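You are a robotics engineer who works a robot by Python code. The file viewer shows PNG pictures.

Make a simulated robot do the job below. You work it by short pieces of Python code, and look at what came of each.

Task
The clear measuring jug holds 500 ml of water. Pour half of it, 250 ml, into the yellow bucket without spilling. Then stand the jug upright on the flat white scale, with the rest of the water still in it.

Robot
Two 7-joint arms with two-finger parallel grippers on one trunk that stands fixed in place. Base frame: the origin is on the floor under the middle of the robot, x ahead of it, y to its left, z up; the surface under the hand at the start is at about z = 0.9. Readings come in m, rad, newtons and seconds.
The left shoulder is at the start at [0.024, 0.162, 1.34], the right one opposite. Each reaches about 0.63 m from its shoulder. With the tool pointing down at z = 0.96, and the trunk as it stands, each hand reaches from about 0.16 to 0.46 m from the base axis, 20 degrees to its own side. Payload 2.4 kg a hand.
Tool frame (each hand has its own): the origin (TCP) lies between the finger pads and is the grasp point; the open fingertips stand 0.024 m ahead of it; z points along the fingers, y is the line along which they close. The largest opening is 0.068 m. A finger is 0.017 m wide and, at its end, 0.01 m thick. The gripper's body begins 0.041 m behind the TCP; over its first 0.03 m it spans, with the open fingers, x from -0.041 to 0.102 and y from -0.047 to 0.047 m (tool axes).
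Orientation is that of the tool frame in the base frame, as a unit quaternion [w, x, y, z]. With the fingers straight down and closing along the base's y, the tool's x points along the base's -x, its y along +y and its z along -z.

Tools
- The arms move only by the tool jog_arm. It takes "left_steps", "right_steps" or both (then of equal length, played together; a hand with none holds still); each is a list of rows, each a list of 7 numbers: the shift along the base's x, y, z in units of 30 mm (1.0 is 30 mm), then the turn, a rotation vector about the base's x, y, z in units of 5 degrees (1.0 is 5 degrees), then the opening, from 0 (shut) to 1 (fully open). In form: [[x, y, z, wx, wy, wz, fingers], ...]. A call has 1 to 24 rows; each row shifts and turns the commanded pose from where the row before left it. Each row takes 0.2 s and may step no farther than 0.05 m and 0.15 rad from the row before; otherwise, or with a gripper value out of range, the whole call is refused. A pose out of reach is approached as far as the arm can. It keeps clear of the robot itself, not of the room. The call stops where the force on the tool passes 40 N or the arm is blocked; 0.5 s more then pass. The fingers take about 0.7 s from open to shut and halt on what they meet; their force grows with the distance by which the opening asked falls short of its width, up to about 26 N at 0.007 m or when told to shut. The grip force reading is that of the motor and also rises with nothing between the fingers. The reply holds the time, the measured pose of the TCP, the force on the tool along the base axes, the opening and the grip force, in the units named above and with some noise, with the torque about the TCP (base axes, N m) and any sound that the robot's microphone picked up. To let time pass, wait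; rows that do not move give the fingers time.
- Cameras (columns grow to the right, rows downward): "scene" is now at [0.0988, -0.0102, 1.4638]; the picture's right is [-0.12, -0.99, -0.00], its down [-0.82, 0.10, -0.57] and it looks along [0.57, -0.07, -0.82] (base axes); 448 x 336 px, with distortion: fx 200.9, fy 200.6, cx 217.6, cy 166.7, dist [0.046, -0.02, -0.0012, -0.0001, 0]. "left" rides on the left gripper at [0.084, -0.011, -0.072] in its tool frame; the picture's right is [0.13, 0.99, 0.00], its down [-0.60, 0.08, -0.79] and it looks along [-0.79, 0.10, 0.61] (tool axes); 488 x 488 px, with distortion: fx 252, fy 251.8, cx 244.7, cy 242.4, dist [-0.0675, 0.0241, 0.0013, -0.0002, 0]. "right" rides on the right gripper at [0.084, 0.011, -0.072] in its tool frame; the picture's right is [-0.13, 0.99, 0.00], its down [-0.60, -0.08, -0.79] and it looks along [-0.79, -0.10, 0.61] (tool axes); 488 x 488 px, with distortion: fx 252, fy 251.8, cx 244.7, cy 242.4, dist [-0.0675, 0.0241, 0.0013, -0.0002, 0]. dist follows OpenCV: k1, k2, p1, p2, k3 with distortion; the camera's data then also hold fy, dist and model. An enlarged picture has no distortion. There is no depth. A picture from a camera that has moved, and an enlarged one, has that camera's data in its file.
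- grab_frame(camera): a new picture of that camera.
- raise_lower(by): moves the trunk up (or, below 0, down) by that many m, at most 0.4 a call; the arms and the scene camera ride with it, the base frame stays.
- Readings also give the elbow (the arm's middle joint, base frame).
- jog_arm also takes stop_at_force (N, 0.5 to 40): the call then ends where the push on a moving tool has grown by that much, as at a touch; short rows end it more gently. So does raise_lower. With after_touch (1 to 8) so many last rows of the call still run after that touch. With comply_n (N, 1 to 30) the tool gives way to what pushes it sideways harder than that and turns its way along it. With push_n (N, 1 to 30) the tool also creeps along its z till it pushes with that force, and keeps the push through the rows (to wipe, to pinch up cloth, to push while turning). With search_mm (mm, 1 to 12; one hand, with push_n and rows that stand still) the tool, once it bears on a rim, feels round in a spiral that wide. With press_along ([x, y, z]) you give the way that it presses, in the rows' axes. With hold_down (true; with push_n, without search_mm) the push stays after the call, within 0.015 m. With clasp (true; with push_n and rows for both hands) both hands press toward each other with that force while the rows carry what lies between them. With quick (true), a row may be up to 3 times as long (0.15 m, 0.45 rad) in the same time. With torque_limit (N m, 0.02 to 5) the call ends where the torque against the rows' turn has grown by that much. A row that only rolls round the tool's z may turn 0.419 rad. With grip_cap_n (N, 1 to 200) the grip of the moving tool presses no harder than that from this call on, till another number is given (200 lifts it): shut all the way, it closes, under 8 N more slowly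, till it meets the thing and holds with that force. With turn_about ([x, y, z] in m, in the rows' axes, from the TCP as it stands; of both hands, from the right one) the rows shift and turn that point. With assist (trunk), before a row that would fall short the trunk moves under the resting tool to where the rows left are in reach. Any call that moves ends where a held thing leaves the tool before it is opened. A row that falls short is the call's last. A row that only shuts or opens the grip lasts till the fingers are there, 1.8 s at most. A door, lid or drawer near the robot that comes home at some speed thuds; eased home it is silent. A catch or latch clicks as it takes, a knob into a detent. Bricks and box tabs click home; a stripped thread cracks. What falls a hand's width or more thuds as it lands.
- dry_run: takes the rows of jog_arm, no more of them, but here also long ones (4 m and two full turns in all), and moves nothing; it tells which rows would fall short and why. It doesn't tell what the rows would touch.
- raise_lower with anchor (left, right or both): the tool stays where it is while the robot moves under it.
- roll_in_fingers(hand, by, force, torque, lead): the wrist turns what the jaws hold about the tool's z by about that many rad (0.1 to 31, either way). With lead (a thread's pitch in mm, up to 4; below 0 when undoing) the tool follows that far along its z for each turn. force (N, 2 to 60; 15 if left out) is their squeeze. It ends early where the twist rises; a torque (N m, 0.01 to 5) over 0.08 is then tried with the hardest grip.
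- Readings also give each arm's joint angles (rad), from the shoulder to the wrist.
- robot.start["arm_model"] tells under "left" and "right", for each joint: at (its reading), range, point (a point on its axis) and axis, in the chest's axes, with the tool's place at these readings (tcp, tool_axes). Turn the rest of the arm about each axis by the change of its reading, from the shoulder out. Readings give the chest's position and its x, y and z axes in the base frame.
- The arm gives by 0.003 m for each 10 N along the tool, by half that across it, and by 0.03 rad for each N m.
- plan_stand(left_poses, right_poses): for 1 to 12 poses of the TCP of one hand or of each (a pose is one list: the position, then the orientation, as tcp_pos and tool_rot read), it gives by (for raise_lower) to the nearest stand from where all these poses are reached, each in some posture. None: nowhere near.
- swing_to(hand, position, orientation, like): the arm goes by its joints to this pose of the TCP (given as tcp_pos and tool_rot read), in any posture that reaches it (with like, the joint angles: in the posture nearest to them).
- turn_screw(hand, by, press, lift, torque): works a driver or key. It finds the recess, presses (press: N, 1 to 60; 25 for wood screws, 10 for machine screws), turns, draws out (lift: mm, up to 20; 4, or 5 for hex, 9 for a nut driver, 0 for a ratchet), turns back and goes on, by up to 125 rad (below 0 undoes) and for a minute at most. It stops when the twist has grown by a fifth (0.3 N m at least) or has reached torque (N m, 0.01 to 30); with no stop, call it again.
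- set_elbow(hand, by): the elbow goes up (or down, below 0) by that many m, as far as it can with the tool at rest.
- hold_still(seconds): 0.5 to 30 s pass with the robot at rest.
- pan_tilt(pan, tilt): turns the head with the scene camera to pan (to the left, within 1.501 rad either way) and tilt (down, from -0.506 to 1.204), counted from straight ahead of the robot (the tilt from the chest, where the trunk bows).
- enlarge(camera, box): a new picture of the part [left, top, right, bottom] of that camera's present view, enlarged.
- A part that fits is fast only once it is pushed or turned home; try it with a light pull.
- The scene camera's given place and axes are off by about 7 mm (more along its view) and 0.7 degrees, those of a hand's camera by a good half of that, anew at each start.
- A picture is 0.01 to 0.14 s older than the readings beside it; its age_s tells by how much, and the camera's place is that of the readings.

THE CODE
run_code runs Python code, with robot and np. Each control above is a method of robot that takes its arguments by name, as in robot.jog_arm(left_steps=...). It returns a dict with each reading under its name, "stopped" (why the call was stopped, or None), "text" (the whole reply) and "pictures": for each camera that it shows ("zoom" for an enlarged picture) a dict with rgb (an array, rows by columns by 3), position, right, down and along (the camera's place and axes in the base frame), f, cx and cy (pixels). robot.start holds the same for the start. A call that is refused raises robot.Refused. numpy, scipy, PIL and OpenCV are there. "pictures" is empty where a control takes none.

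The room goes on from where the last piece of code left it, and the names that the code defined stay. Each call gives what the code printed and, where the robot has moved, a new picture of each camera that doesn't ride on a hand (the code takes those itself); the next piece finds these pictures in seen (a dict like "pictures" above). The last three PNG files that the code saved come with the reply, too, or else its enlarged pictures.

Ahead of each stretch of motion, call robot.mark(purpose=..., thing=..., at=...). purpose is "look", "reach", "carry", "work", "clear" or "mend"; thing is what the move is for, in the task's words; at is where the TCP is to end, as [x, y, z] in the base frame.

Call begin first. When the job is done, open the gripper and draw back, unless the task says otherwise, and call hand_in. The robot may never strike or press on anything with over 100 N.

Request:
begin()

```text
The code runs in /workdir/runs/start0.
clock: 0.0
left_tcp_pos: [0.3958, 0.1231, 1.4368]
left_tool_rot: [0.0, -0.001, 1.0, 0.0]
left_ft_force: [-0.2, -1.1, -0.1]
left_torque: [-0.01, -0.02, -0.01]
left_gripper_width: 0.0678
left_grasp_force: 0.1
left_joint angles: [2.349, 0.218, -1.977, 0.684, -0.93, 2.007, -2.683]
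left_elbow: [0.2045, 0.1901, 1.4973]
right_tcp_pos: [0.3308, -0.2223, 1.4514]
right_tool_rot: [-0.001, 0.001, 1.0, 0.001]
right_ft_force: [-0.9, -0.4, -1.3]
right_torque: [-0.02, 0.02, -0.02]
right_gripper_width: 0.068
right_grasp_force: 0.0
right_joint angles: [-0.436, 2.548, 0.846, 1.173, -0.792, 1.944, -2.749]
right_elbow: [0.1322, -0.2793, 1.5193]
trunk travel left (down, up): [-0.553, 0.296]
chest position: [0.01, -0.001, 1.3401]
chest axes: [[0.9997, -0.0004, -0.0226], [0.0004, 1.0, 0.0007], [0.0226, -0.0007, 0.9997]]
head pan, tilt: [-0.119, 0.96]
at 0 s; pictures: scene
```

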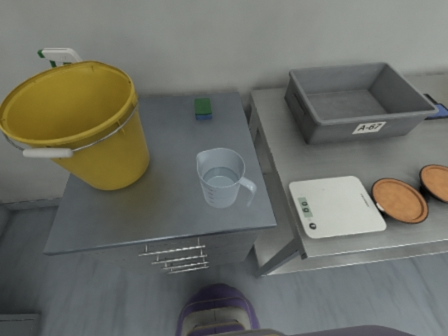

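```python
import numpy as np, pprint
from PIL import Image
s=robot.start
print({k:v for k,v in s.items() if k not in('pictures','text','arm_model')})
pprint.pprint(s['arm_model'])
p=s['pictures']['scene']
print({k:v for k,v in p.items() if k!='rgb'})
Image.fromarray(p['rgb']).resize((1344,1008),Image.LANCZOS).save('a.png')
r=robot.enlarge(camera='scene',box=[180,135,270,220])
z=r['pictures']['zoom'];print({k:v for k,v in z.items() if k!='rgb'},z['rgb'].shape)
Image.fromarray(z['rgb']).save('b.png')
zj=z
r=robot.enlarge(camera='scene',box=[275,160,400,255])
zs=r['pictures']['zoom']
Image.fromarray(zs['rgb']).save('c.png')
```

```text
{'stopped': None, 'clock': 0.0, 'left_tcp_pos': [0.3958, 0.1231, 1.4368], 'left_tool_rot': [0.0, -0.001, 1.0, 0.0], 'left_ft_force': [-0.2, -1.1, -0.1], 'left_torque': [-0.01, -0.02, -0.01], 'left_gripper_width': 0.0678, 'left_grasp_force': 0.1, 'left_joint angles': [2.349, 0.218, -1.977, 0.684, -0.93, 2.007, -2.683], 'left_elbow': [0.2045, 0.1901, 1.4973], 'right_tcp_pos': [0.3308, -0.2223, 1.4514], 'right_tool_rot': [-0.001, 0.001, 1.0, 0.001], 'right_ft_force': [-0.9, -0.4, -1.3], 'right_torque': [-0.02, 0.02, -0.02], 'right_gripper_width': 0.068, 'right_grasp_force': 0.0, 'right_joint angles': [-0.436, 2.548, 0.846, 1.173, -0.792, 1.944, -2.749], 'right_elbow': [0.1322, -0.2793, 1.5193], 'trunk travel left (down, up)': [-0.553, 0.296], 'chest position': [0.01, -0.001, 1.3401], 'chest axes': [[0.9997, -0.0004, -0.0226], [0.0004, 1.0, 0.0007], [0.0226, -0.0007, 0.9997]], 'head pan, tilt': [-0.119, 0.96]}
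{'left': {'at': [2.34852,
                 0.21782,
                 -1.97798,
                 0.68452,
                 -0.93061,
                 2.00678,
                 -2.68275],
          'axis': [[0.0, -1.0, 0.0007],
                   [-0.7049, 0.0005, 0.7094],
                   [-0.6926, -0.2167, -0.688],
                   [0.5865, 0.3861, -0.712],
                   [-0.8021, 0.3991, -0.4443],
                   [0.4407, 0.8976, 0.0107],
                   [-0.0266, 0.0011, 0.9996]],
          'point': [[0.0141, 0.1021, 0.0002],
                    [0.0141, 0.1632, 0.0001],
                    [0.0638, 0.1788, 0.0495],
                    [0.1908, 0.1916, 0.161],
                    [0.2504, 0.1851, 0.2067],
                    [0.3708, 0.1252, 0.2734],
                    [0.3723, 0.1252, 0.2184]],
          'range': [[-1.15192, 2.96706],
                    [-0.40143, 2.56563],
                    [-2.56563, 2.56563],
                    [0.03491, 2.51327],
                    [-2.86234, 2.86234],
                    [-2.00713, 2.00713],
                    [-3.00197, 3.00197]],
          'slides': [False, False, False, False, False, False, False],
          'tcp': [0.3752, 0.125, 0.1074],
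          'tool_axes': [[-0.9996, -0.0023, -0.0266],
                        [-0.0023, 1.0, -0.0012],
                        [0.0266, -0.0011, -0.9996]]},
 'right': {'at': [-0.43598,
                  2.54818,
                  0.84648,
                  1.17338,
                  -0.79273,
                  1.94412,
                  -2.74854],
           'axis': [[0.0, -1.0, 0.0007],
                    [-0.9083, 0.0003, 0.4182],
                    [0.3467, -0.5586, 0.7535],
                    [-0.5254, 0.5498, 0.6494],
                    [0.8506, 0.3565, 0.3864],
                    [-0.3824, 0.924, -0.0107],
                    [0.0258, -0.0009, -0.9997]],
           'point': [[0.0141, -0.1001, 0.0003],
                     [0.0141, -0.1613, 0.0004],
                     [0.039, -0.2013, 0.0544],
                     [0.1174, -0.2786, 0.1833],
                     [0.178, -0.2732, 0.2278],
                     [0.3057, -0.2197, 0.2858],
                     [0.3071, -0.2197, 0.2308]],
           'range': [[-1.15192, 2.96706],
                     [-0.40143, 2.56563],
                     [-2.56563, 2.56563],
                     [0.03491, 2.51327],
                     [-2.86234, 2.86234],
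                     [-2.00713, 2.00713],
                     [-3.00197, 3.00197]],
           'slides': [False, False, False, False, False, False, False],
           'tcp': [0.31, -0.2198, 0.1198],
           'tool_axes': [[-0.9997, 0.0006, -0.0258],
                         [0.0006, 1.0, -0.0009],
                         [0.0258, -0.0009, -0.9997]]}}
{'position': array([ 0.0988, -0.0102,  1.4638]), 'right': array([-1.183e-01, -9.930e-01, -2.000e-04]), 'down': array([-0.8161,  0.0974, -0.5697]), 'along': array([ 0.5657, -0.0672, -0.8219]), 'f': 200.9, 'cx': 217.6, 'cy': 166.7, 'fy': 200.6, 'dist': array([ 0.046 , -0.02  , -0.0012, -0.0001,  0.    ]), 'model': 'radial', 'age_s': 0.016}
{'position': array([ 0.0988, -0.0102,  1.4638]), 'right': array([-1.183e-01, -9.930e-01, -2.000e-04]), 'down': array([-0.8161,  0.0974, -0.5697]), 'along': array([ 0.5657, -0.0672, -0.8219]), 'f': 787.2, 'cx': 195.1, 'cy': 124.1, 'age_s': 0.016} (333, 448, 3)
at 0 s; pictures: a.png, b.png, c.png
```

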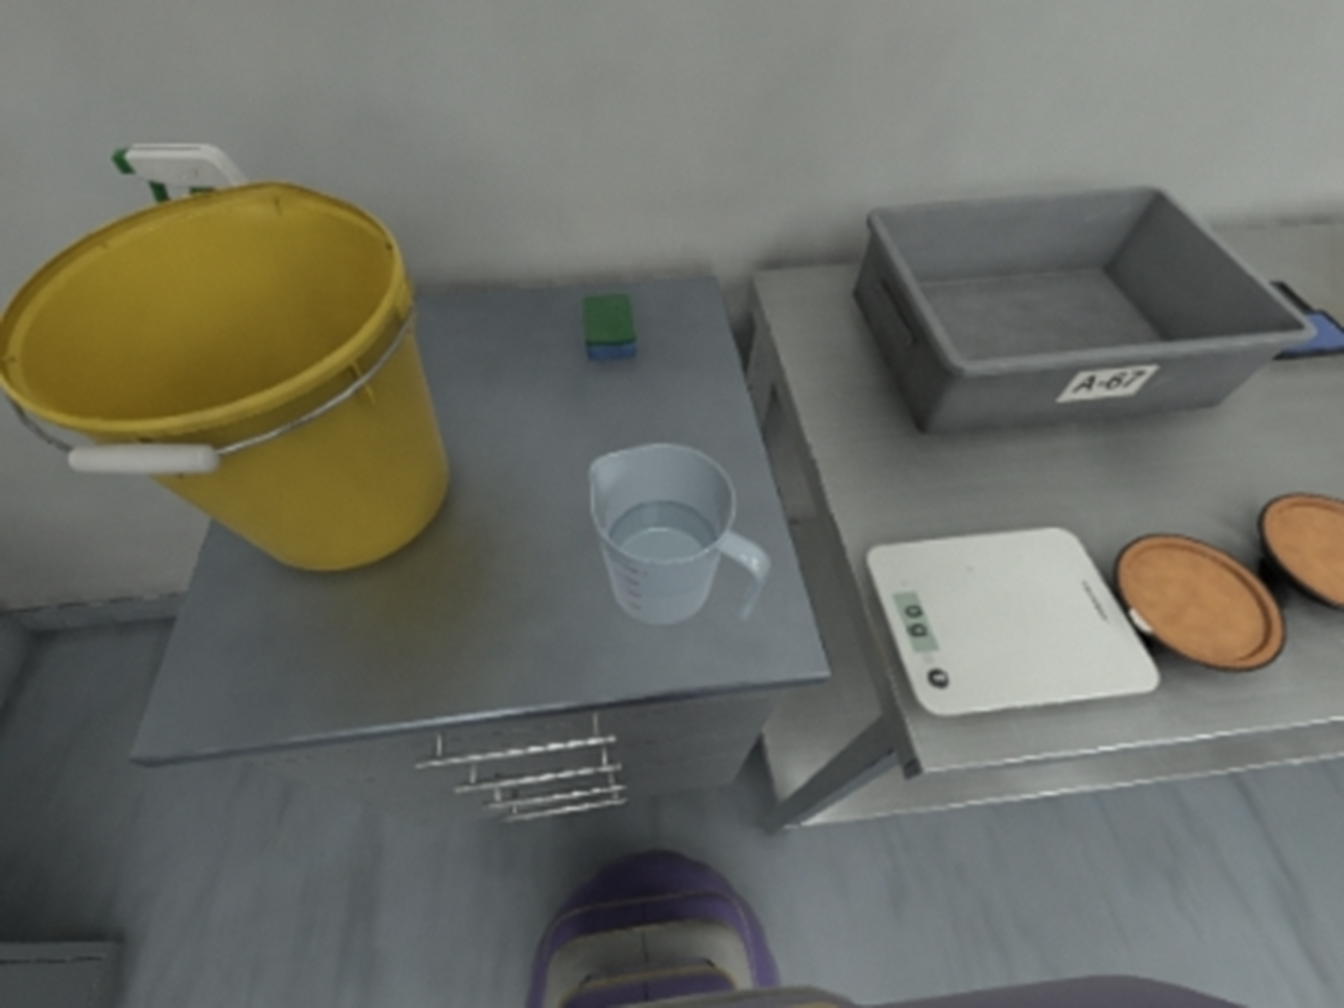

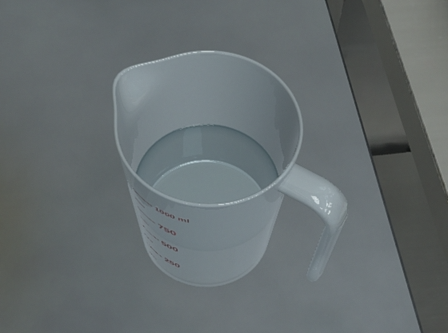

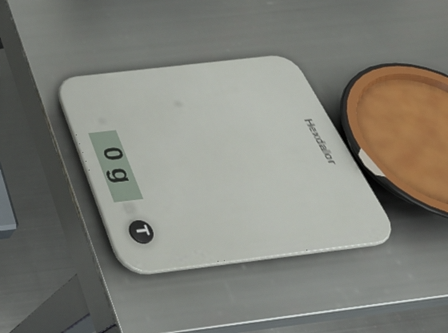

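```python
import cv2
def info(p): return {k:(np.round(v,4).tolist() if hasattr(v,'shape') else v) for k,v in p.items() if k!='rgb'}
def save(p,name,sc=2):
    im=Image.fromarray(p['rgb']); im.resize((im.width*sc,im.height*sc),Image.LANCZOS).save(name)
pl=robot.grab_frame(camera='left')['pictures']['left']; pr=robot.grab_frame(camera='right')['pictures']['right']
print(info(pl));print(info(pr))
save(pl,'a.png');save(pr,'b.png')
z=robot.enlarge(camera='scene',box=[188,143,262,213])['pictures']['zoom'];print(info(z),z['rgb'].shape)
zj=z
save(z,'c.png',3)
```

```text
{'position': [0.3082, 0.1108, 1.5087], 'right': [-0.1307, 0.9915, -0.001], 'down': [0.6054, 0.0806, 0.7919], 'along': [0.7852, 0.1029, -0.6107], 'f': 252.0, 'cx': 244.7, 'cy': 242.4, 'fy': 251.8, 'dist': [-0.0675, 0.0241, 0.0013, -0.0002, 0.0], 'model': 'radial', 'age_s': 0.035}
{'position': [0.2444, -0.2097, 1.524], 'right': [0.131, 0.9914, 0.0002], 'down': [0.6048, -0.08, 0.7924], 'along': [0.7856, -0.1036, -0.61], 'f': 252.0, 'cx': 244.7, 'cy': 242.4, 'fy': 251.8, 'dist': [-0.0675, 0.0241, 0.0013, -0.0002, 0.0], 'model': 'radial', 'age_s': 0.042}
{'position': [0.0988, -0.0102, 1.4638], 'right': [-0.1183, -0.993, -0.0002], 'down': [-0.8161, 0.0974, -0.5697], 'along': [0.5657, -0.0672, -0.8219], 'f': 955.2, 'cx': 188.8, 'cy': 112.5, 'age_s': 0.016} (333, 448, 3)
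at 0 s; pictures: a.png, b.png, c.png
```

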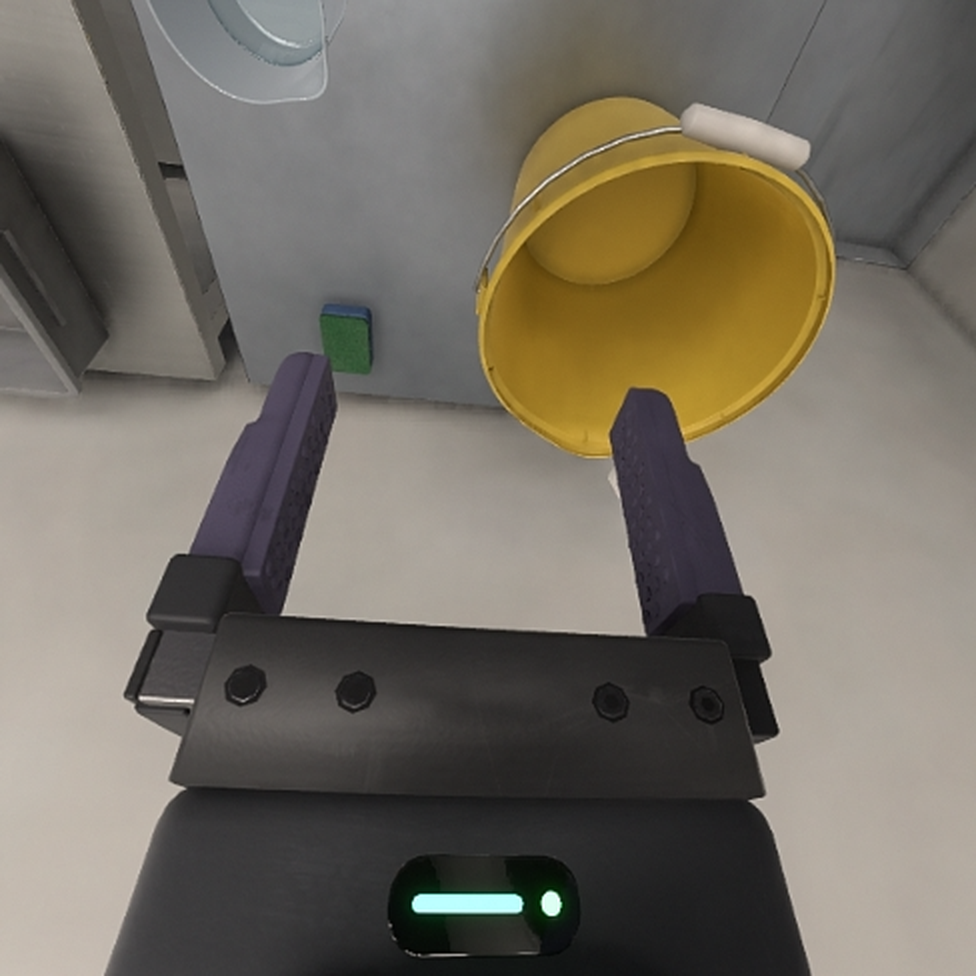

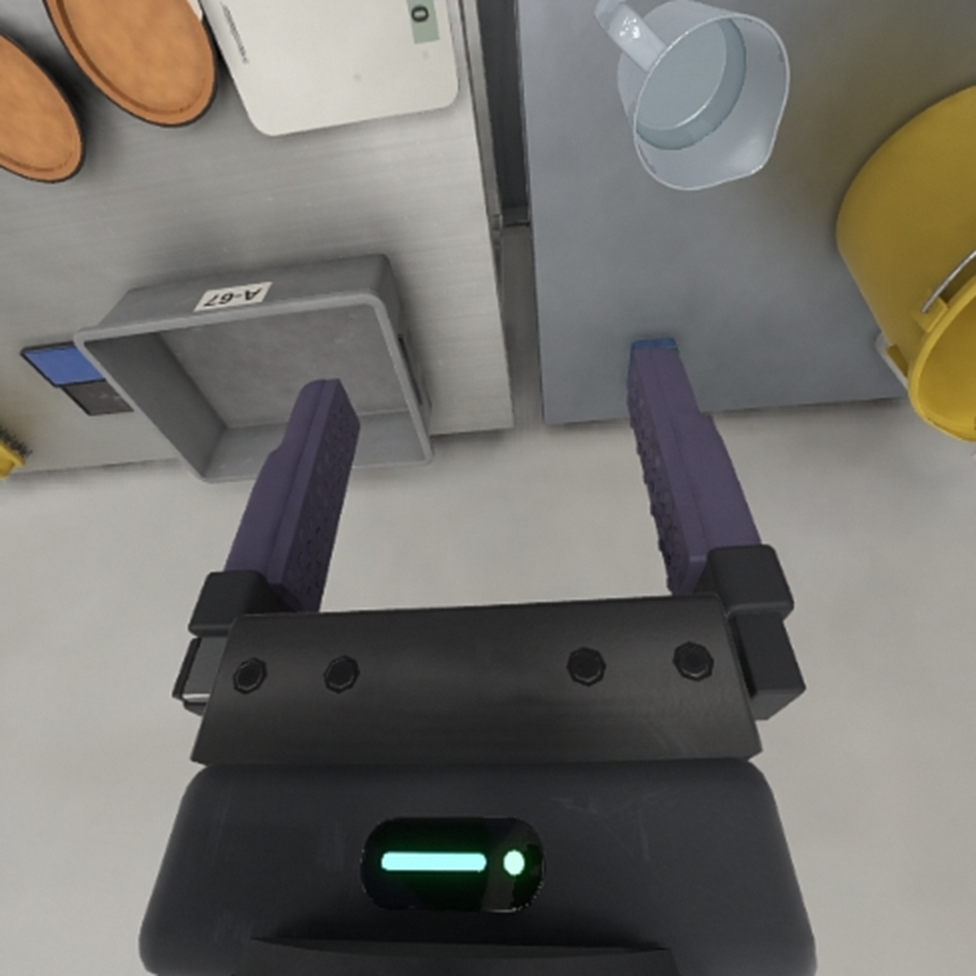

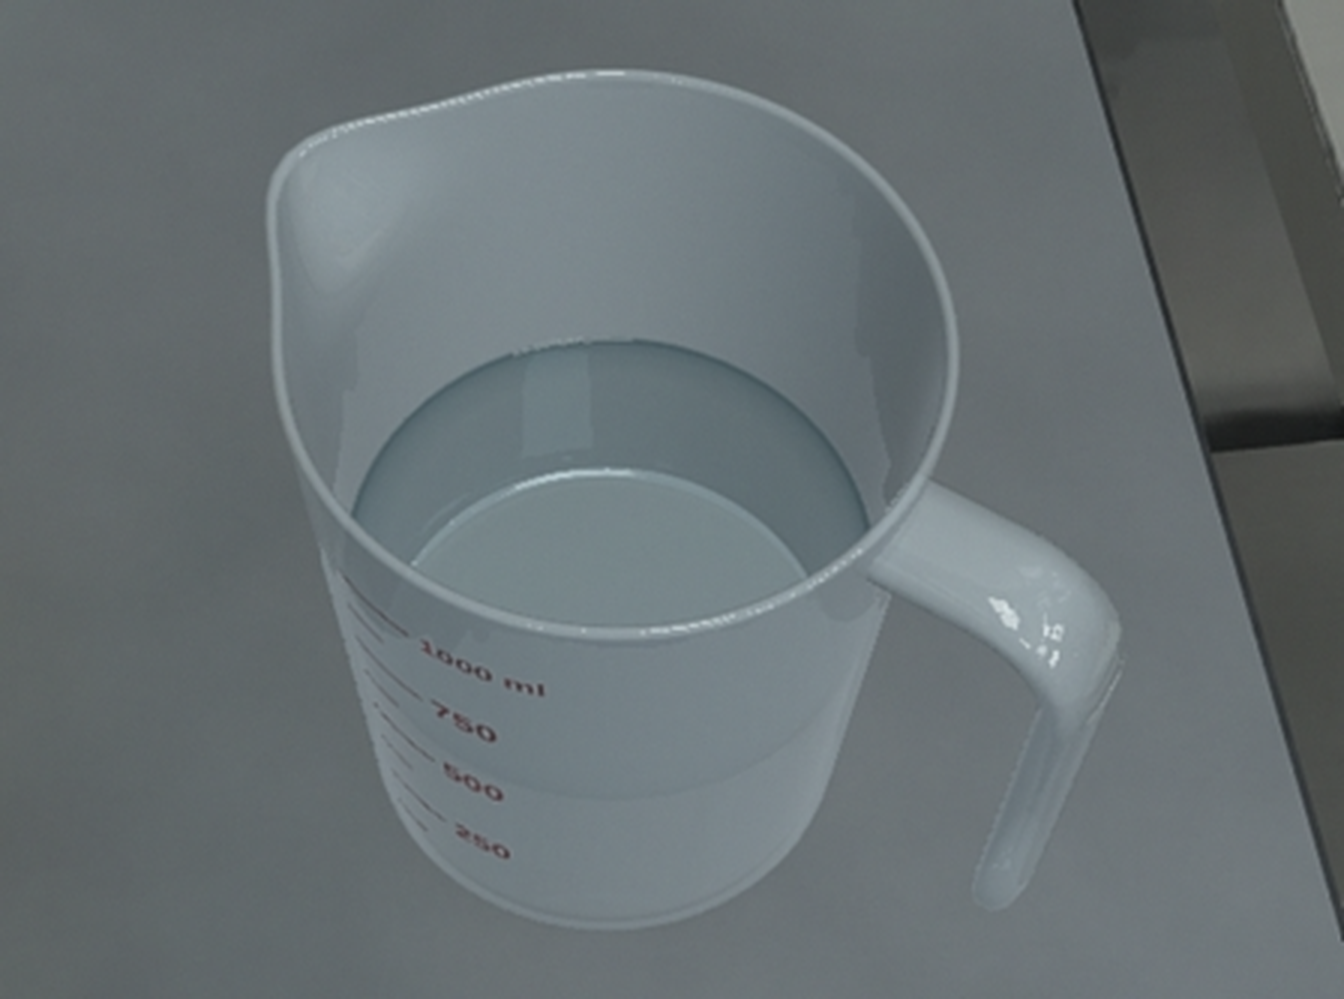

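```python
zr=robot.enlarge(camera='right',box=[290,0,400,110])['pictures']['zoom'];print(info(zr),zr['rgb'].shape)
save(zr,'a.png',2)
zl=robot.enlarge(camera='left',box=[70,0,180,110])['pictures']['zoom'];print(info(zl),zl['rgb'].shape)
save(zl,'b.png',2)
zlb=robot.enlarge(camera='left',box=[225,35,430,240])['pictures']['zoom'];print(info(zlb),zlb['rgb'].shape)
save(zlb,'c.png',2)
```

```text
{'position': [0.2444, -0.2097, 1.524], 'right': [0.131, 0.9914, 0.0002], 'down': [0.6048, -0.08, 0.7924], 'along': [0.7856, -0.1036, -0.61], 'f': 1020.7, 'cx': -181.0, 'cy': 1036.4, 'age_s': 0.042} (488, 488, 3)
{'position': [0.3082, 0.1108, 1.5087], 'right': [-0.1307, 0.9915, -0.001], 'down': [0.6054, 0.0806, 0.7919], 'along': [0.7852, 0.1029, -0.6107], 'f': 1025.0, 'cx': 751.9, 'cy': 1039.8, 'age_s': 0.035} (488, 488, 3)
{'position': [0.3082, 0.1108, 1.5087], 'right': [-0.1307, 0.9915, -0.001], 'down': [0.6054, 0.0806, 0.7919], 'along': [0.7852, 0.1029, -0.6107], 'f': 568.1, 'cx': 47.1, 'cy': 493.3, 'age_s': 0.035} (488, 488, 3)
at 0 s; pictures: a.png, b.png, c.png
```

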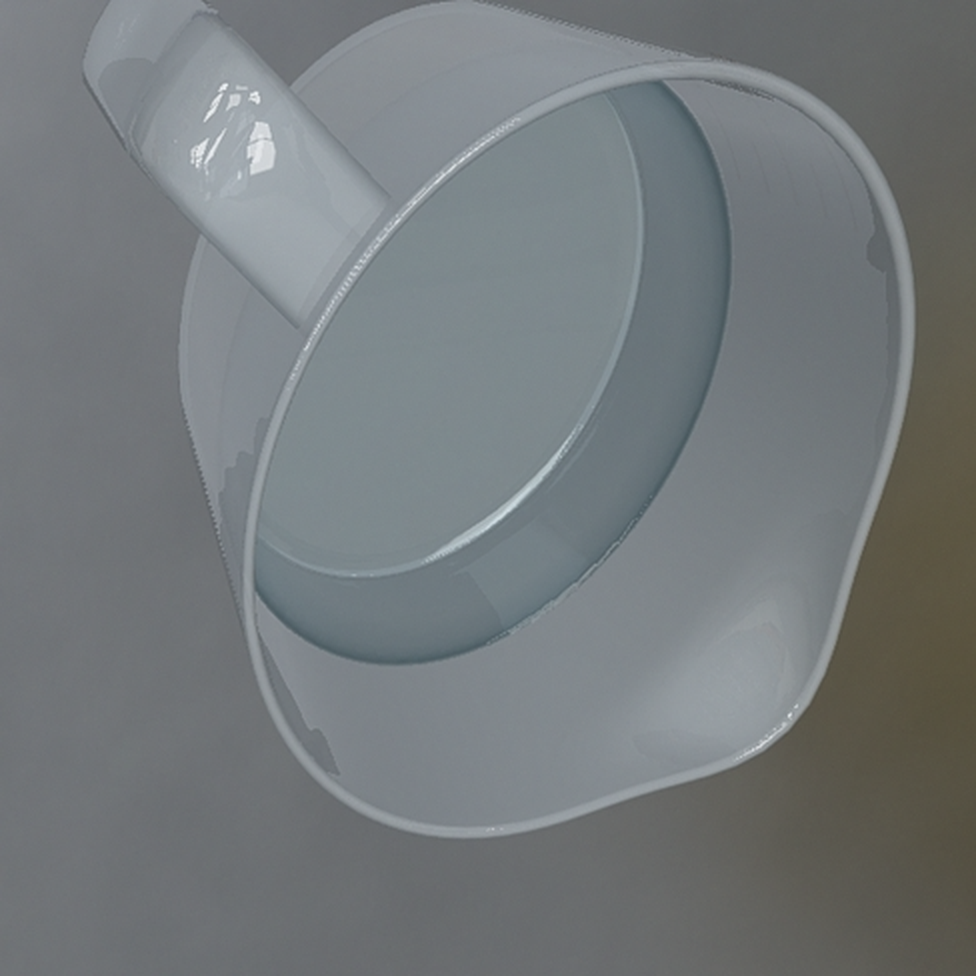

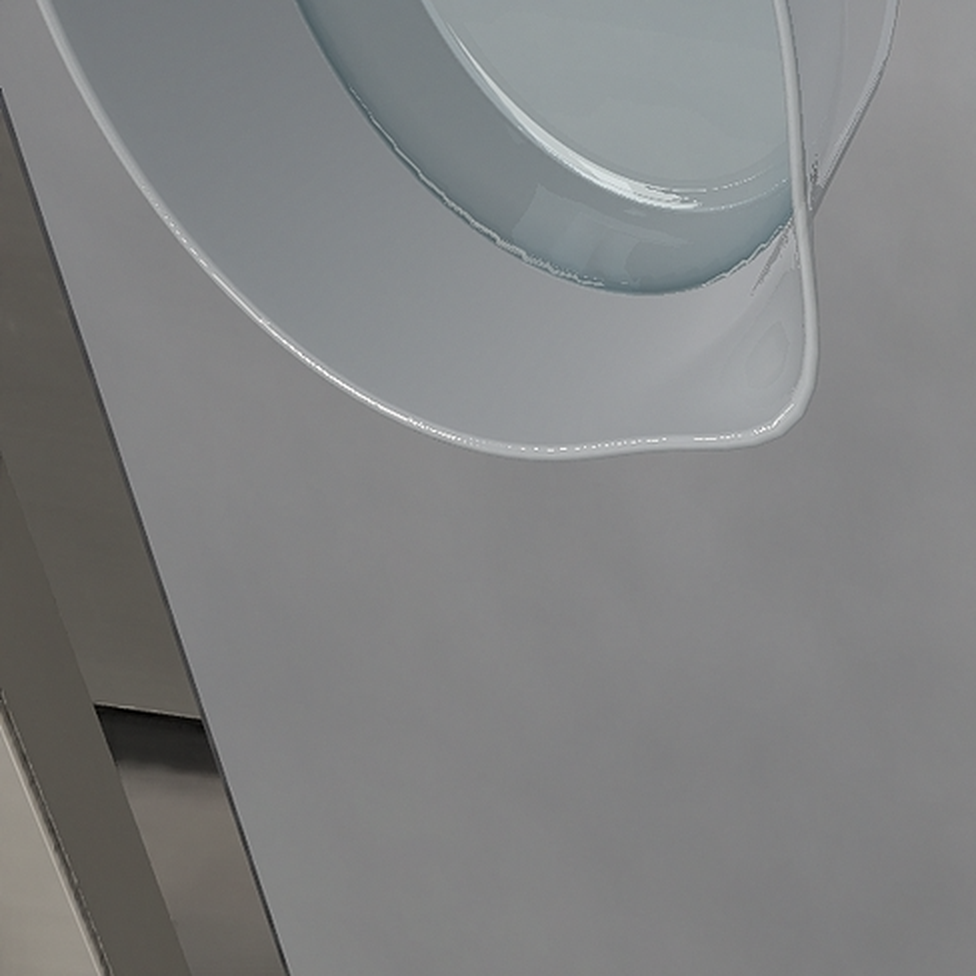

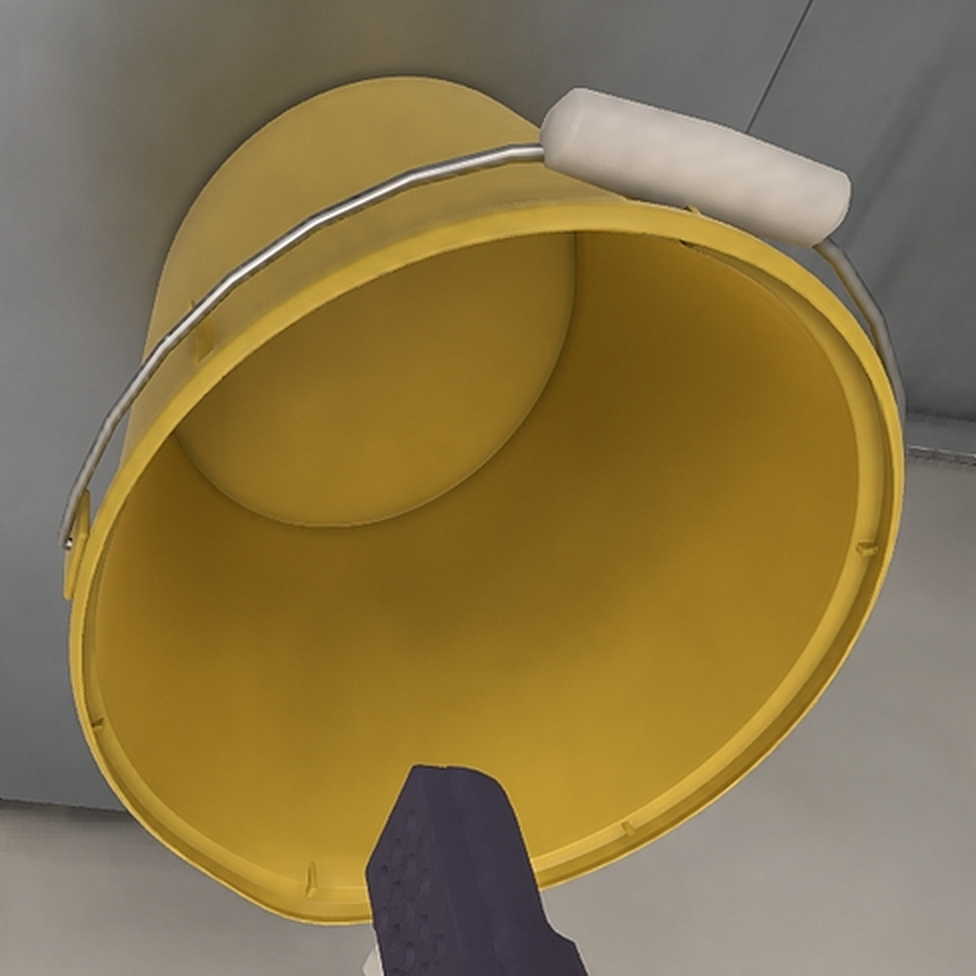

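```python
from scipy.optimize import least_squares
from scipy.spatial.transform import Rotation as Rot
def ray(p,uv,sc=1):
    uv=(np.atleast_2d(np.array(uv,float))+0.5)/sc-0.5
    K=np.array([[p['f'],0,p['cx']],[0,p.get('fy',p['f']),p['cy']],[0,0,1]])
    d=np.array(p.get('dist',np.zeros(5)),float)
    n=cv2.undistortPoints(uv.reshape(-1,1,2),K,d).reshape(-1,2)
    v=n[:,:1]*p['right']+n[:,1:]*p['down']+p['along']
    return v/np.linalg.norm(v,axis=1)[:,None]
def onz(p,uv,z,sc=1):
    v=ray(p,uv,sc); return p['position']+v*((z-p['position'][2])/v[:,2])[:,None]
def proj(p,X,sc=1):
    X=np.atleast_2d(X)-p['position']
    c=np.stack([X@p['right'],X@p['down'],X@p['along']],1)
    K=np.array([[p['f'],0,p['cx']],[0,p.get('fy',p['f']),p['cy']],[0,0,1]])
    d=np.array(p.get('dist',np.zeros(5)),float)
    return (cv2.projectPoints(c,np.zeros(3),np.zeros(3),K,d)[0].reshape(-1,2)+0.5)*sc-0.5
def tri(obs):
    A=np.zeros((3,3));b=np.zeros(3);L=[]
    for p,uv,sc in obs:
        v=ray(p,uv,sc)[0];M=np.eye(3)-np.outer(v,v);A+=M;b+=M@p['position'];L.append((M,p['position']))
    X=np.linalg.solve(A,b);return X.round(4),[round(float(np.linalg.norm(M@(X-o))),4) for M,o in L]
def fitc(obs,x0,z=None):
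    def f(x):
        zz=x[2] if z is None else z
        return np.concatenate([np.linalg.norm(onz(p,uv,zz,sc)[:,:2]-x[:2],axis=1)-x[3] for p,uv,sc in obs])
    r=least_squares(f,x0);return r.x.round(4),np.std(r.fun).round(4)
ps=robot.start['pictures']['scene']
rs=[(600,74),(700,87),(800,125),(880,185),(930,255),(953,345),(940,440),(900,515),(840,570),(740,618),(620,634),(500,620),(400,572),(330,500),(290,420)]
rr=[(690,68),(780,88),(850,145),(895,230),(908,320),(480,832),(400,820),(320,775),(265,690),(247,580),(260,460),(300,365),(370,250),(450,170),(550,105),(620,77)]
rl=[(45,10),(100,120),(190,250),(300,355),(420,425),(782,10)]
print('jug rim',fitc([(zj,rs,3),(zr,rr,2),(zl,rl,2)],[.4,-.05,1.04,.06]))
print('jug rim hands',fitc([(zr,rr,2),(zl,rl,2)],[.4,-.05,1.04,.06]))
print('jug rim sr',fitc([(zj,rs,3),(zr,rr,2)],[.4,-.05,1.04,.06]))
print('spout',tri([(zj,(287,163),3),(zr,(790,725),2),(zl,(795,415),2)]))
print('table far right corner',tri([(ps,(716,277),3),(pr,(545,424),2),(pl,(247,382),2)]))
print('table2 far left corner',tri([(ps,(752,271),3),(pr,(513,428),2),(pl,(217,379),2)]))
print('scale dot1',tri([(zs,(179,104),1),(pr,(357,76),2)]))
print('scale dot2',tri([(zs,(100,116),1),(pr,(424,62),2)]))
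print('scale disp corner',tri([(zs,(116,130),1),(pr,(414,43),2)]))
bs=[(270,183),(340,200),(390,240),(410,290),(380,340),(300,390),(200,420),(100,427),(30,405),(0,350),(30,280),(100,230),(180,200)]
bl=[(600,205),(720,222),(820,280),(885,370),(903,470),(880,600),(810,715),(700,815),(570,880),(180,850),(100,765),(70,650),(95,520),(170,400),(300,295),(450,230)]
print('bucket rim',fitc([(ps,bs,3),(zlb,bl,2)],[.5,.3,1.15,.14]))
print('bucket bottom',fitc([(ps,[(447,480),(430,525),(380,560),(330,570),(280,562)],3),(zlb,[(200,195),(260,130),(330,90),(400,76),(470,88),(530,120)],2)],[.5,.3,.9,.1],z=0.9))
for zz in (1.03,1.04,1.05,1.06):
    print(zz,fitc([(zj,rs,3)],[.4,-.05,1.04,.06],zz),fitc([(zr,rr,2)],[.4,-.05,1.04,.06],zz))
```

```text
jug rim (array([ 0.3896, -0.0523,  1.0443,  0.0594]), np.float64(0.0026))
jug rim hands (array([ 0.3895, -0.0525,  1.0512,  0.0577]), np.float64(0.001))
jug rim sr (array([ 0.3912, -0.0512,  1.0414,  0.06  ]), np.float64(0.0025))
spout (array([0.4327, 0.0012, 1.0503]), [0.0036, 0.0039, 0.0022])
table far right corner (array([ 0.8649, -0.1957,  0.9159]), [0.0018, 0.0033, 0.0033])
table2 far left corner (array([ 0.8746, -0.2502,  0.9095]), [0.0041, 0.0036, 0.0074])
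scale dot1 (array([ 0.3512, -0.3554,  0.9271]), [0.0041, 0.0041])
scale dot2 (array([ 0.3519, -0.2899,  0.9174]), [0.0034, 0.0034])
scale disp corner (array([ 0.3353, -0.2953,  0.9234]), [0.0038, 0.0038])
bucket rim (array([0.5346, 0.2708, 1.1728, 0.1393]), np.float64(0.0042))
bucket bottom (array([0.5383, 0.2783, 0.9292, 0.1024]), np.float64(0.002))
1.03 (array([ 0.3965, -0.0546,  1.0356,  0.0623]), np.float64(0.0004)) (array([ 0.3969, -0.0451, -0.0778,  0.0609]), np.float64(0.0003))
1.04 (array([ 0.3896, -0.0536,  1.04  ,  0.0609]), np.float64(0.0004)) (array([ 0.3939, -0.0485,  1.04  ,  0.0597]), np.float64(0.0003))
1.05 (array([ 0.3827, -0.0525,  2.1558,  0.0594]), np.float64(0.0004)) (array([ 0.3908, -0.0518,  1.0248,  0.0584]), np.float64(0.0003))
1.06 (array([ 0.3759, -0.0515, -0.0773,  0.058 ]), np.float64(0.0004)) (array([ 0.3877, -0.0551,  1.04  ,  0.0572]), np.float64(0.0003))
at 0 s; pictures: none, as the robot has not moved
```

```python
zh=robot.enlarge(camera='scene',box=[225,170,270,210])['pictures']['zoom'];print(info(zh))
def savec(p,name,sc=2,lo=1,hi=99.5):
    a=p['rgb'].astype(float);l,h=np.percentile(a,[lo,hi]);a=np.clip((a-l)/(h-l),0,1)*255
    im=Image.fromarray(a.astype(np.uint8)); im.resize((im.width*sc,im.height*sc),Image.LANCZOS).save(name)
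savec(zh,'a.png',3)
zrh=robot.enlarge(camera='right',box=[280,0,350,60])['pictures']['zoom'];print(info(zrh))
savec(zrh,'b.png',2)
zrs=robot.enlarge(camera='right',box=[90,0,270,130])['pictures']['zoom'];print(info(zrs))
save(zrs,'c.png',2)
```

```text
{'position': [0.0988, -0.0102, 1.4638], 'right': [-0.1183, -0.993, -0.0002], 'down': [-0.8161, 0.0974, -0.5697], 'along': [0.5657, -0.0672, -0.8219], 'f': 1670.2, 'cx': -24.2, 'cy': -27.5, 'age_s': 0.016}
{'position': [0.2444, -0.2097, 1.524], 'right': [0.131, 0.9914, 0.0002], 'down': [0.6048, -0.08, 0.7924], 'along': [0.7856, -0.1036, -0.61], 'f': 1654.7, 'cx': -239.9, 'cy': 1703.2, 'age_s': 0.042}
{'position': [0.2444, -0.2097, 1.524], 'right': [0.131, 0.9914, 0.0002], 'down': [0.6048, -0.08, 0.7924], 'along': [0.7856, -0.1036, -0.61], 'f': 649.5, 'cx': 419.3, 'cy': 668.5, 'age_s': 0.042}
at 0 s; pictures: a.png, b.png, c.png
```

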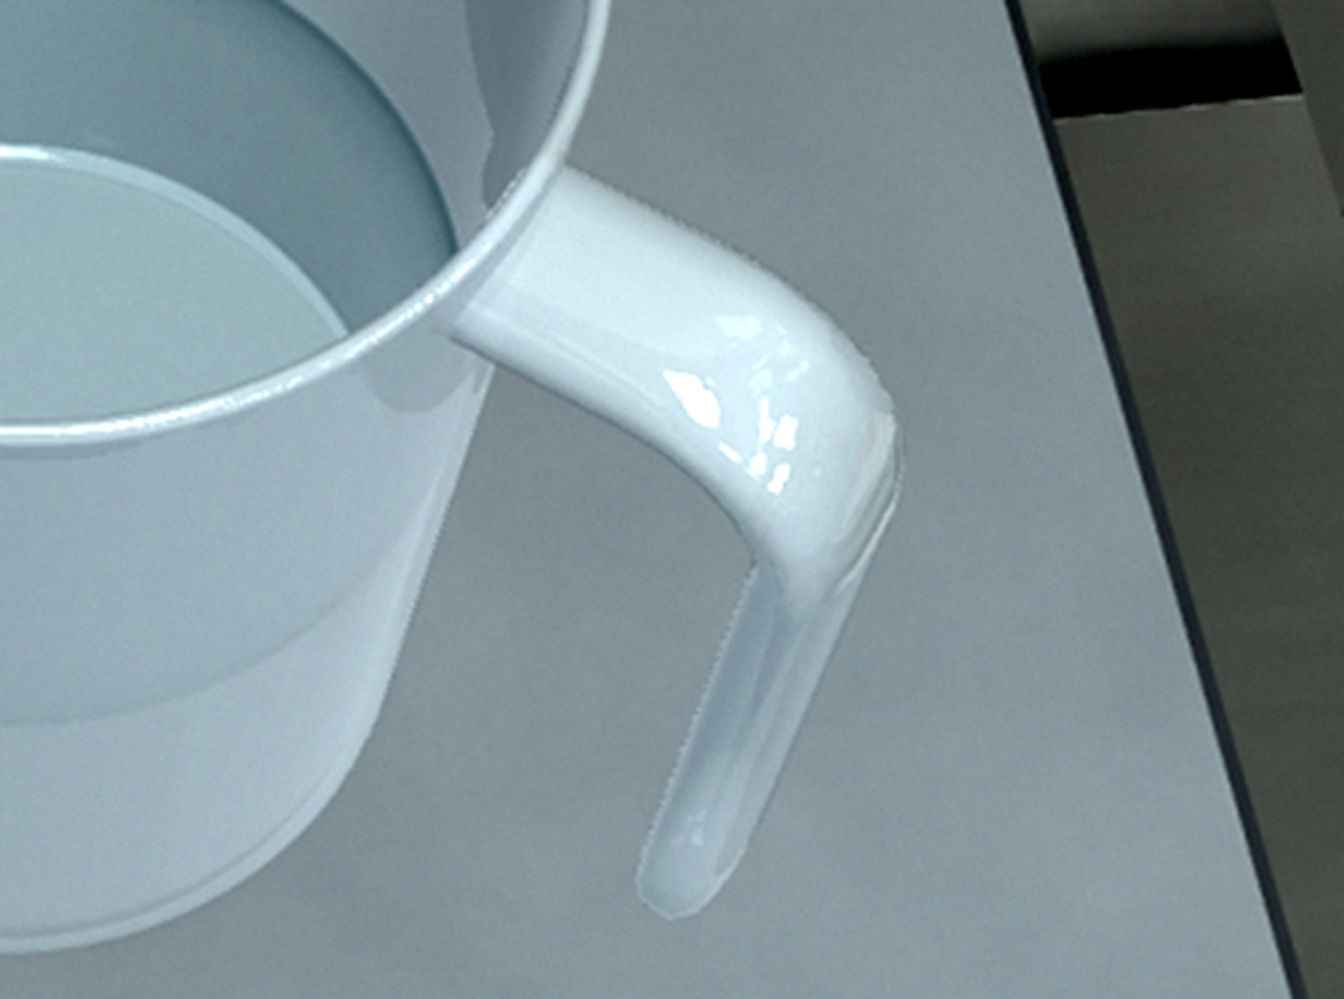

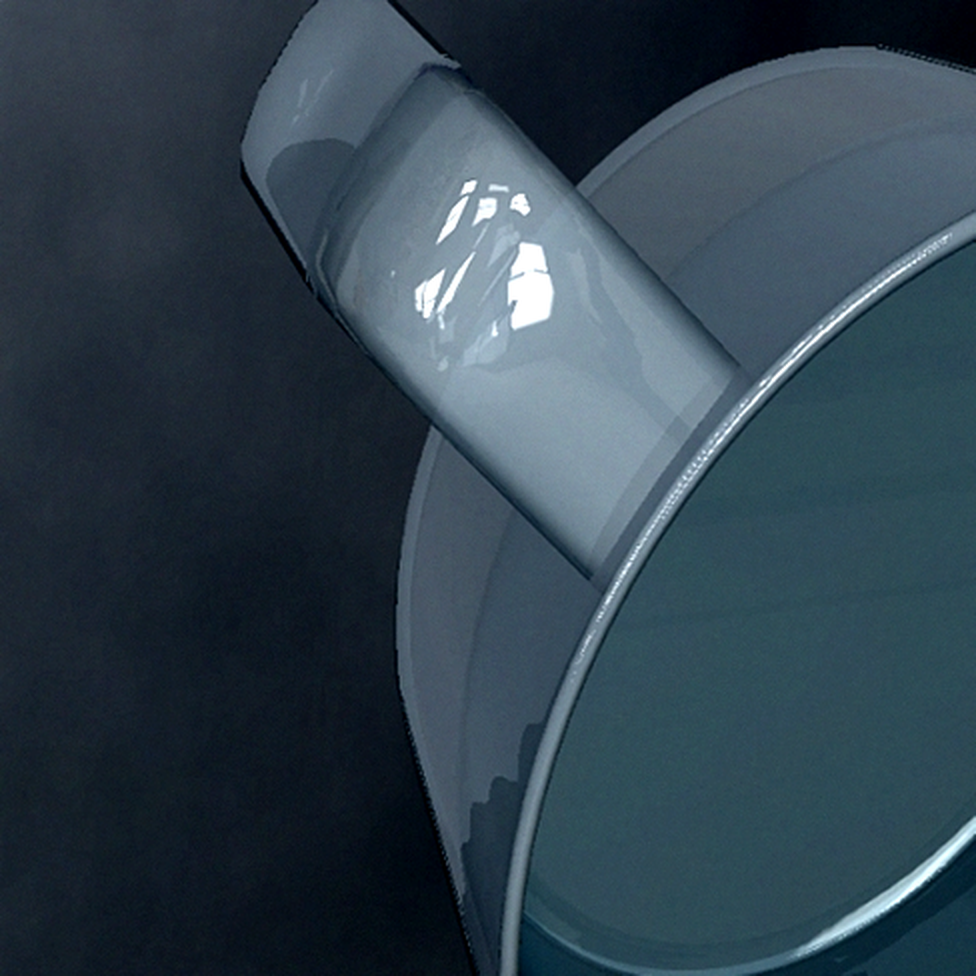

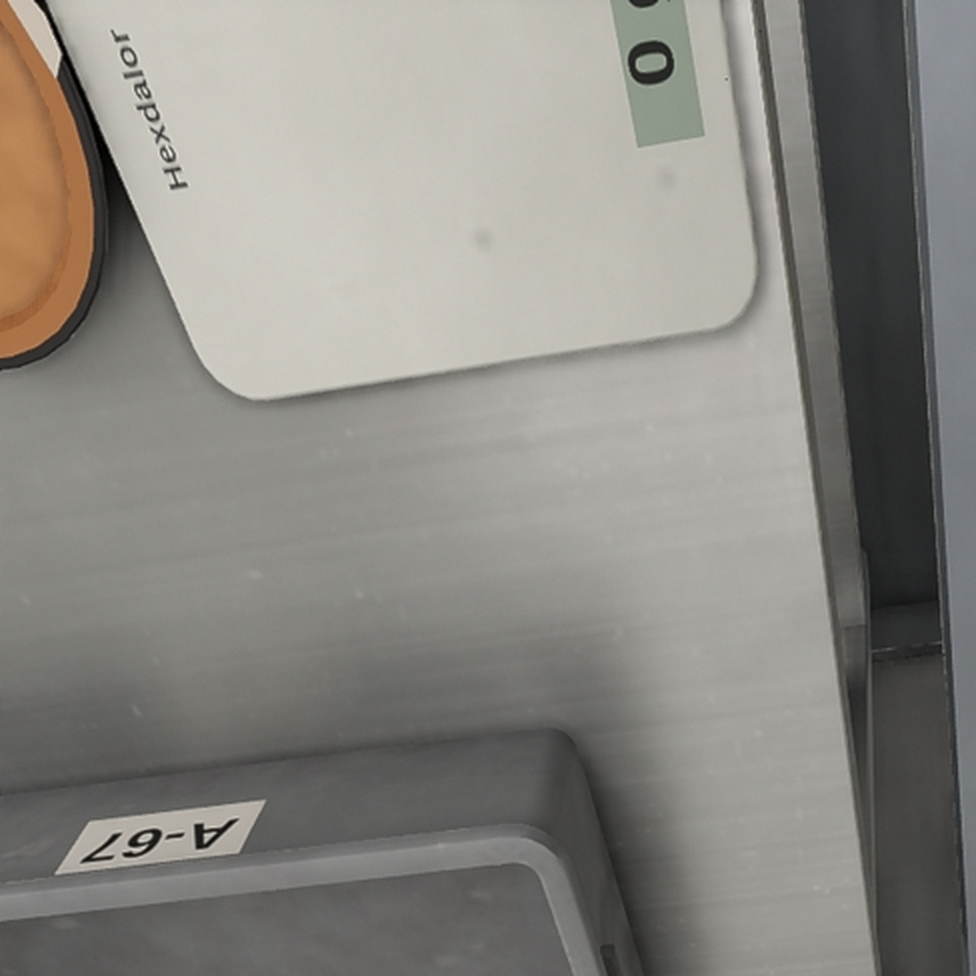

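```python
def corr(p,c):
    B=np.stack([p['right'],p['down'],p['along']],1)
    U,_,Vt=np.linalg.svd(B);B=U@Vt
    B2=B@Rot.from_rotvec(c[3:6]).as_matrix()
    q=dict(p);q['position']=p['position']+B@c[:3];q['right'],q['down'],q['along']=B2.T
    return q
def circ_res(p,uv,sc,c,z,r):
    P=onz(p,uv,z,sc);d=P[:,:2]-c;n=np.linalg.norm(d,axis=1)
    return (n-r)
def tri_res(obs):
    A=np.zeros((3,3));b=np.zeros(3);L=[]
    for p,uv,sc in obs:
        v=ray(p,uv,sc)[0];M=np.eye(3)-np.outer(v,v);A+=M;b+=M@p['position'];L.append((M,p['position']))
    X=np.linalg.solve(A,b);return X,np.concatenate([M@(X-o) for M,o in L])
jb_s=[(410,835),(450,878),(520,915),(610,930),(700,915),(770,875),(810,830)]
jb_r=[(860,46),(780,58),(700,92),(620,152),(420,455),(400,540),(395,620)]
wl_s=[(356,510),(390,440),(450,383),(520,351),(610,339),(700,355),(780,402),(840,465),(866,520)]
wl_r=[(665,85),(710,150),(731,250),(718,360),(670,475),(590,575),(490,644),(400,665),(320,650),(262,603)]
ib_s=[(420,555),(470,505),(530,478),(600,469),(680,480),(750,515),(800,570)]
def model(x,out=False):
    cs,cl,cr=x[0:6],x[6:12],x[12:18]
    jc=x[18:20];jz,jr,tz,jrb=x[20:24];bc=x[24:26];bz,br=x[26:28];wz,wr=x[28:30]
    S=lambda p:corr(p,cs);L=lambda p:corr(p,cl);R=lambda p:corr(p,cr)
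    res=[cs[:3]/np.array([.004,.004,.007]),cs[3:]/np.radians(.45),cl[:3]/.0025,cl[3:]/np.radians(.3),cr[:3]/.0025,cr[3:]/np.radians(.3)]
    for p,uv,sc in [(S(zj),rs,3),(R(zr),rr,2),(L(zl),rl,2)]: res.append(circ_res(p,uv,sc,jc,jz,jr)/.0005)
    for p,uv,sc in [(S(zj),jb_s,3),(R(zrh),jb_r,2)]: res.append(circ_res(p,uv,sc,jc,tz+.002,jrb)/.0007)
    for p,uv,sc in [(S(zj),wl_s,3),(R(zr),wl_r,2)]: res.append(circ_res(p,uv,sc,jc,wz,wr)/.0007)
    for p,uv,sc in [(S(ps),bs[1:],3),(L(zlb),bl,2)]: res.append(circ_res(p,uv,sc,bc,bz,br)/.004)
    pts={'spout':([(S(zj),(287,163),3),(R(zr),(790,725),2),(L(zl),(795,415),2)],.0015),
     'c1':([(S(ps),(716,277),3),(R(pr),(545,424),2),(L(pl),(247,382),2)],.003),
     'c2':([(S(ps),(752,271),3),(R(pr),(513,428),2),(L(pl),(217,379),2)],.004),
     'dot':([(S(zs),(179,104),1),(R(zrs),(484,239),2)],.001),
     'd1':([(S(zs),(116,130),1),(R(zrs),(638,147),2)],.001),
     'd2':([(S(zs),(88,133),1),(R(zrs),(705,136),2)],.001),
     'lab':([(S(ps),(1079,372),3),(R(zrs),(241,852),2)],.002),
     'lab2':([(S(ps),(1135,393),3),(R(zrs),(91,821),2)],.002),
     'spg':([(S(ps),(635,341),3),(L(pl),(321,313),2)],.003)}
    X={}
    for k,(o,s_) in pts.items():
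        X[k],r=tri_res(o);res.append(r/s_)
    res.append([(X['c1'][2]-tz)/.004,(X['dot'][2]-X['d1'][2])/.002,(X['d2'][2]-X['d1'][2])/.002,(tz-.9)/.006])
    if out: return X
    return np.concatenate(res)
x0=np.r_[np.zeros(18),.389,-.052,1.048,.059,.9,.05,.535,.272,1.172,.139,.965,.053]
r=least_squares(model,x0,x_scale=.01);x=r.x
sd=np.sqrt(np.diag(np.linalg.inv(r.jac.T@r.jac)))
np.set_printoptions(precision=4,suppress=True,linewidth=150)
print(r.cost,len(r.fun));print(x[:18].reshape(3,6));print(x[18:]);print(sd[18:]);X=model(x,True);print(X)
CS,CL,CR=x[0:6],x[6:12],x[12:18]
jc=x[18:20].copy();jz=x[20];tz=x[22]
d=X['spout'][:2]-jc;print('spout',np.degrees(np.arctan2(d[1],d[0])),np.linalg.norm(d))
# handle top bar sides, right camera
for zz in (jz-.008,jz-.012,jz-.016):
    A=onz(corr(zrh,CR),[(592,580),(500,490),(432,422)],zz,2);B=onz(corr(zrh,CR),[(740,365),(660,277),(578,190)],zz,2)
    print(zz,A[:,:2].round(4).tolist(),B[:,:2].round(4).tolist())
    m=(A+B)/2-np.r_[jc,0];print(np.degrees(np.arctan2(-m[:,1],-m[:,0])),np.degrees(np.arctan2(*(A[0]-A[2])[1::-1])),np.degrees(np.arctan2(*(B[0]-B[2])[1::-1])),np.linalg.norm(A-B,axis=1))
print('scale',onz(corr(zs,CS),[(55,78),(290,54),(398,240),(125,277)],X['dot'][2]))
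print('table',onz(corr(ps,CS),[(131,757),(829,674),(920,770),(1340,730)],tz,3))
```

```text
24.635870086715382 183
[[-0.0012 -0.004   0.0086 -0.0071  0.0046 -0.001 ]
 [ 0.0008 -0.0014  0.0008 -0.0015 -0.001   0.0015]
 [-0.0013 -0.     -0.0018  0.0066 -0.0016 -0.008 ]]
[ 0.3862 -0.0541  1.0456  0.0589  0.9028  0.0511  0.5438  0.2757  1.1593  0.1422  0.9685  0.0521]
[0.0024 0.002  0.0038 0.0005 0.0049 0.0008 0.0051 0.0045 0.0049 0.0023 0.0045 0.0006]
{'spout': array([0.432 , 0.0002, 1.0462]), 'c1': array([ 0.8696, -0.1988,  0.9055]), 'c2': array([ 0.8801, -0.254 ,  0.8985]), 'dot': array([ 0.3507, -0.3586,  0.9234]), 'd1': array([ 0.3338, -0.2971,  0.9225]), 'd2': array([ 0.3342, -0.2734,  0.9216]), 'lab': array([ 0.5319, -0.5217,  0.9965]), 'lab2': array([ 0.5276, -0.6067,  0.9592]), 'spg': array([ 0.7092, -0.0596,  0.9357])}
spout 49.83024960859193 0.07099129656790575
1.0375919655085728 [[0.3563, -0.1056], [0.347, -0.1168], [0.3402, -0.1248]] [[0.3396, -0.0918], [0.3312, -0.1015], [0.3232, -0.1111]]
[49.4223 49.4802 49.5307] 50.04009875586419 49.527246645720496 [0.0217 0.022  0.0219]
1.0335919655085728 [[0.3573, -0.1047], [0.3479, -0.116], [0.341, -0.1241]] [[0.3404, -0.0908], [0.332, -0.1006], [0.3238, -0.1103]]
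[49.4795 49.5278 49.5726] 50.04009875586417 49.52724664572063 [0.0218 0.0222 0.0221]
1.0295919655085728 [[0.3582, -0.1038], [0.3487, -0.1152], [0.3418, -0.1234]] [[0.3412, -0.0898], [0.3327, -0.0997], [0.3245, -0.1094]]
[49.5394 49.5769 49.6156] 50.04009875586416 49.527246645720574 [0.022  0.0223 0.0222]
scale [[ 0.3877 -0.2617  0.9234]
 [ 0.3869 -0.4779  0.9234]
 [ 0.2197 -0.4764  0.9234]
 [ 0.218  -0.2599  0.9234]]
table [[ 0.2742  0.4134  0.9028]
 [ 0.2709 -0.1963  0.9028]
 [ 0.1823 -0.249   0.9028]
 [ 0.1718 -0.624   0.9028]]
at 0 s; pictures: none, as the robot has not moved
```

```python
hd=np.radians(49.7);u=np.array([np.cos(hd),np.sin(hd),0]);t=np.array([-np.sin(hd),np.cos(hd),0]);J0=np.r_[jc,0]
def onplane(p,uv,sc,n,P0):
    v=ray(p,uv,sc);return p['position']+v*(((P0-p['position'])@n)/(v@n))[:,None]
q=corr(zh,CS)
for name,uv,off in [('near side inner edge',[(450,338),(520,375),(600,415),(660,448),(710,490),(745,535),(755,570),(720,665),(680,765),(640,865)],0.0095),
                    ('far side outer edge',[(570,166),(650,205),(720,240),(790,285),(850,340),(890,400),(903,460),(885,520),(820,665),(760,810),(735,865)],-0.0095),
                    ('tip',[(640,890),(665,917)],0.008),('tip far',[(700,910),(725,885)],-0.008)]:
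    P=onplane(q,uv,3,t,J0+off*t);print(name,[(round(-(a-J0)@u,4),round(a[2],4)) for a in P])
# graduations
q=corr(zj,CS)
def oncone(p,uv,sc):
    v=ray(p,uv,sc)[0]
    for s_ in np.arange(.3,.8,.0001):
        P=p['position']+s_*v
        if P[2]<jz and np.linalg.norm(P[:2]-jc)<.0511+(.0592-.0511)*(P[2]-tz)/(jz-tz): return P
for n,uv in [(1000,(407,636)),(750,(420,699)),(500,(433,761)),(250,(446,821)),('wl',(610,800))]: print(n,oncone(q,uv,3))
for zz in (.904,.906,.908): print(zz,np.linalg.norm(onz(q,ib_s,zz,3)[:,:2]-jc,axis=1))
import inspect
print([a for a in dir(robot) if not a.startswith('_')])
```

```text
near side inner edge [(np.float64(0.0573), np.float64(1.0306)), (np.float64(0.0651), np.float64(1.0309)), (np.float64(0.0739), np.float64(1.0317)), (np.float64(0.0805), np.float64(1.0318)), (np.float64(0.0864), np.float64(1.0293)), (np.float64(0.0909), np.float64(1.0248)), (np.float64(0.0928), np.float64(1.0194)), (np.float64(0.0923), np.float64(0.9977)), (np.float64(0.0913), np.float64(0.9727)), (np.float64(0.0902), np.float64(0.9456))]
far side outer edge [(np.float64(0.0591), np.float64(1.0386)), (np.float64(0.0679), np.float64(1.0393)), (np.float64(0.0756), np.float64(1.0397)), (np.float64(0.0835), np.float64(1.0385)), (np.float64(0.0907), np.float64(1.0348)), (np.float64(0.0962), np.float64(1.0283)), (np.float64(0.0993), np.float64(1.0191)), (np.float64(0.0995), np.float64(1.0066)), (np.float64(0.0981), np.float64(0.9717)), (np.float64(0.097), np.float64(0.9332)), (np.float64(0.0963), np.float64(0.917))]
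tip [(np.float64(0.0907), np.float64(0.9364)), (np.float64(0.0943), np.float64(0.9335))]
tip far [(np.float64(0.0944), np.float64(0.9044)), (np.float64(0.0962), np.float64(0.9141))]
1000 [ 0.346  -0.0127  1.0196]
750 [ 0.3466 -0.014   0.9943]
500 [ 0.3473 -0.0155  0.9672]
250 [ 0.348  -0.0172  0.9387]
wl [ 0.3314 -0.047   0.9758]
0.904 [0.0558 0.0592 0.0605 0.0607 0.0604 0.0588 0.0556]
0.906 [0.0549 0.0581 0.0593 0.0594 0.0592 0.0577 0.0548]
0.908 [0.0541 0.057  0.0581 0.0582 0.058  0.0567 0.054 ]
['Refused', 'start']
at 0 s; pictures: none, as the robot has not moved
```

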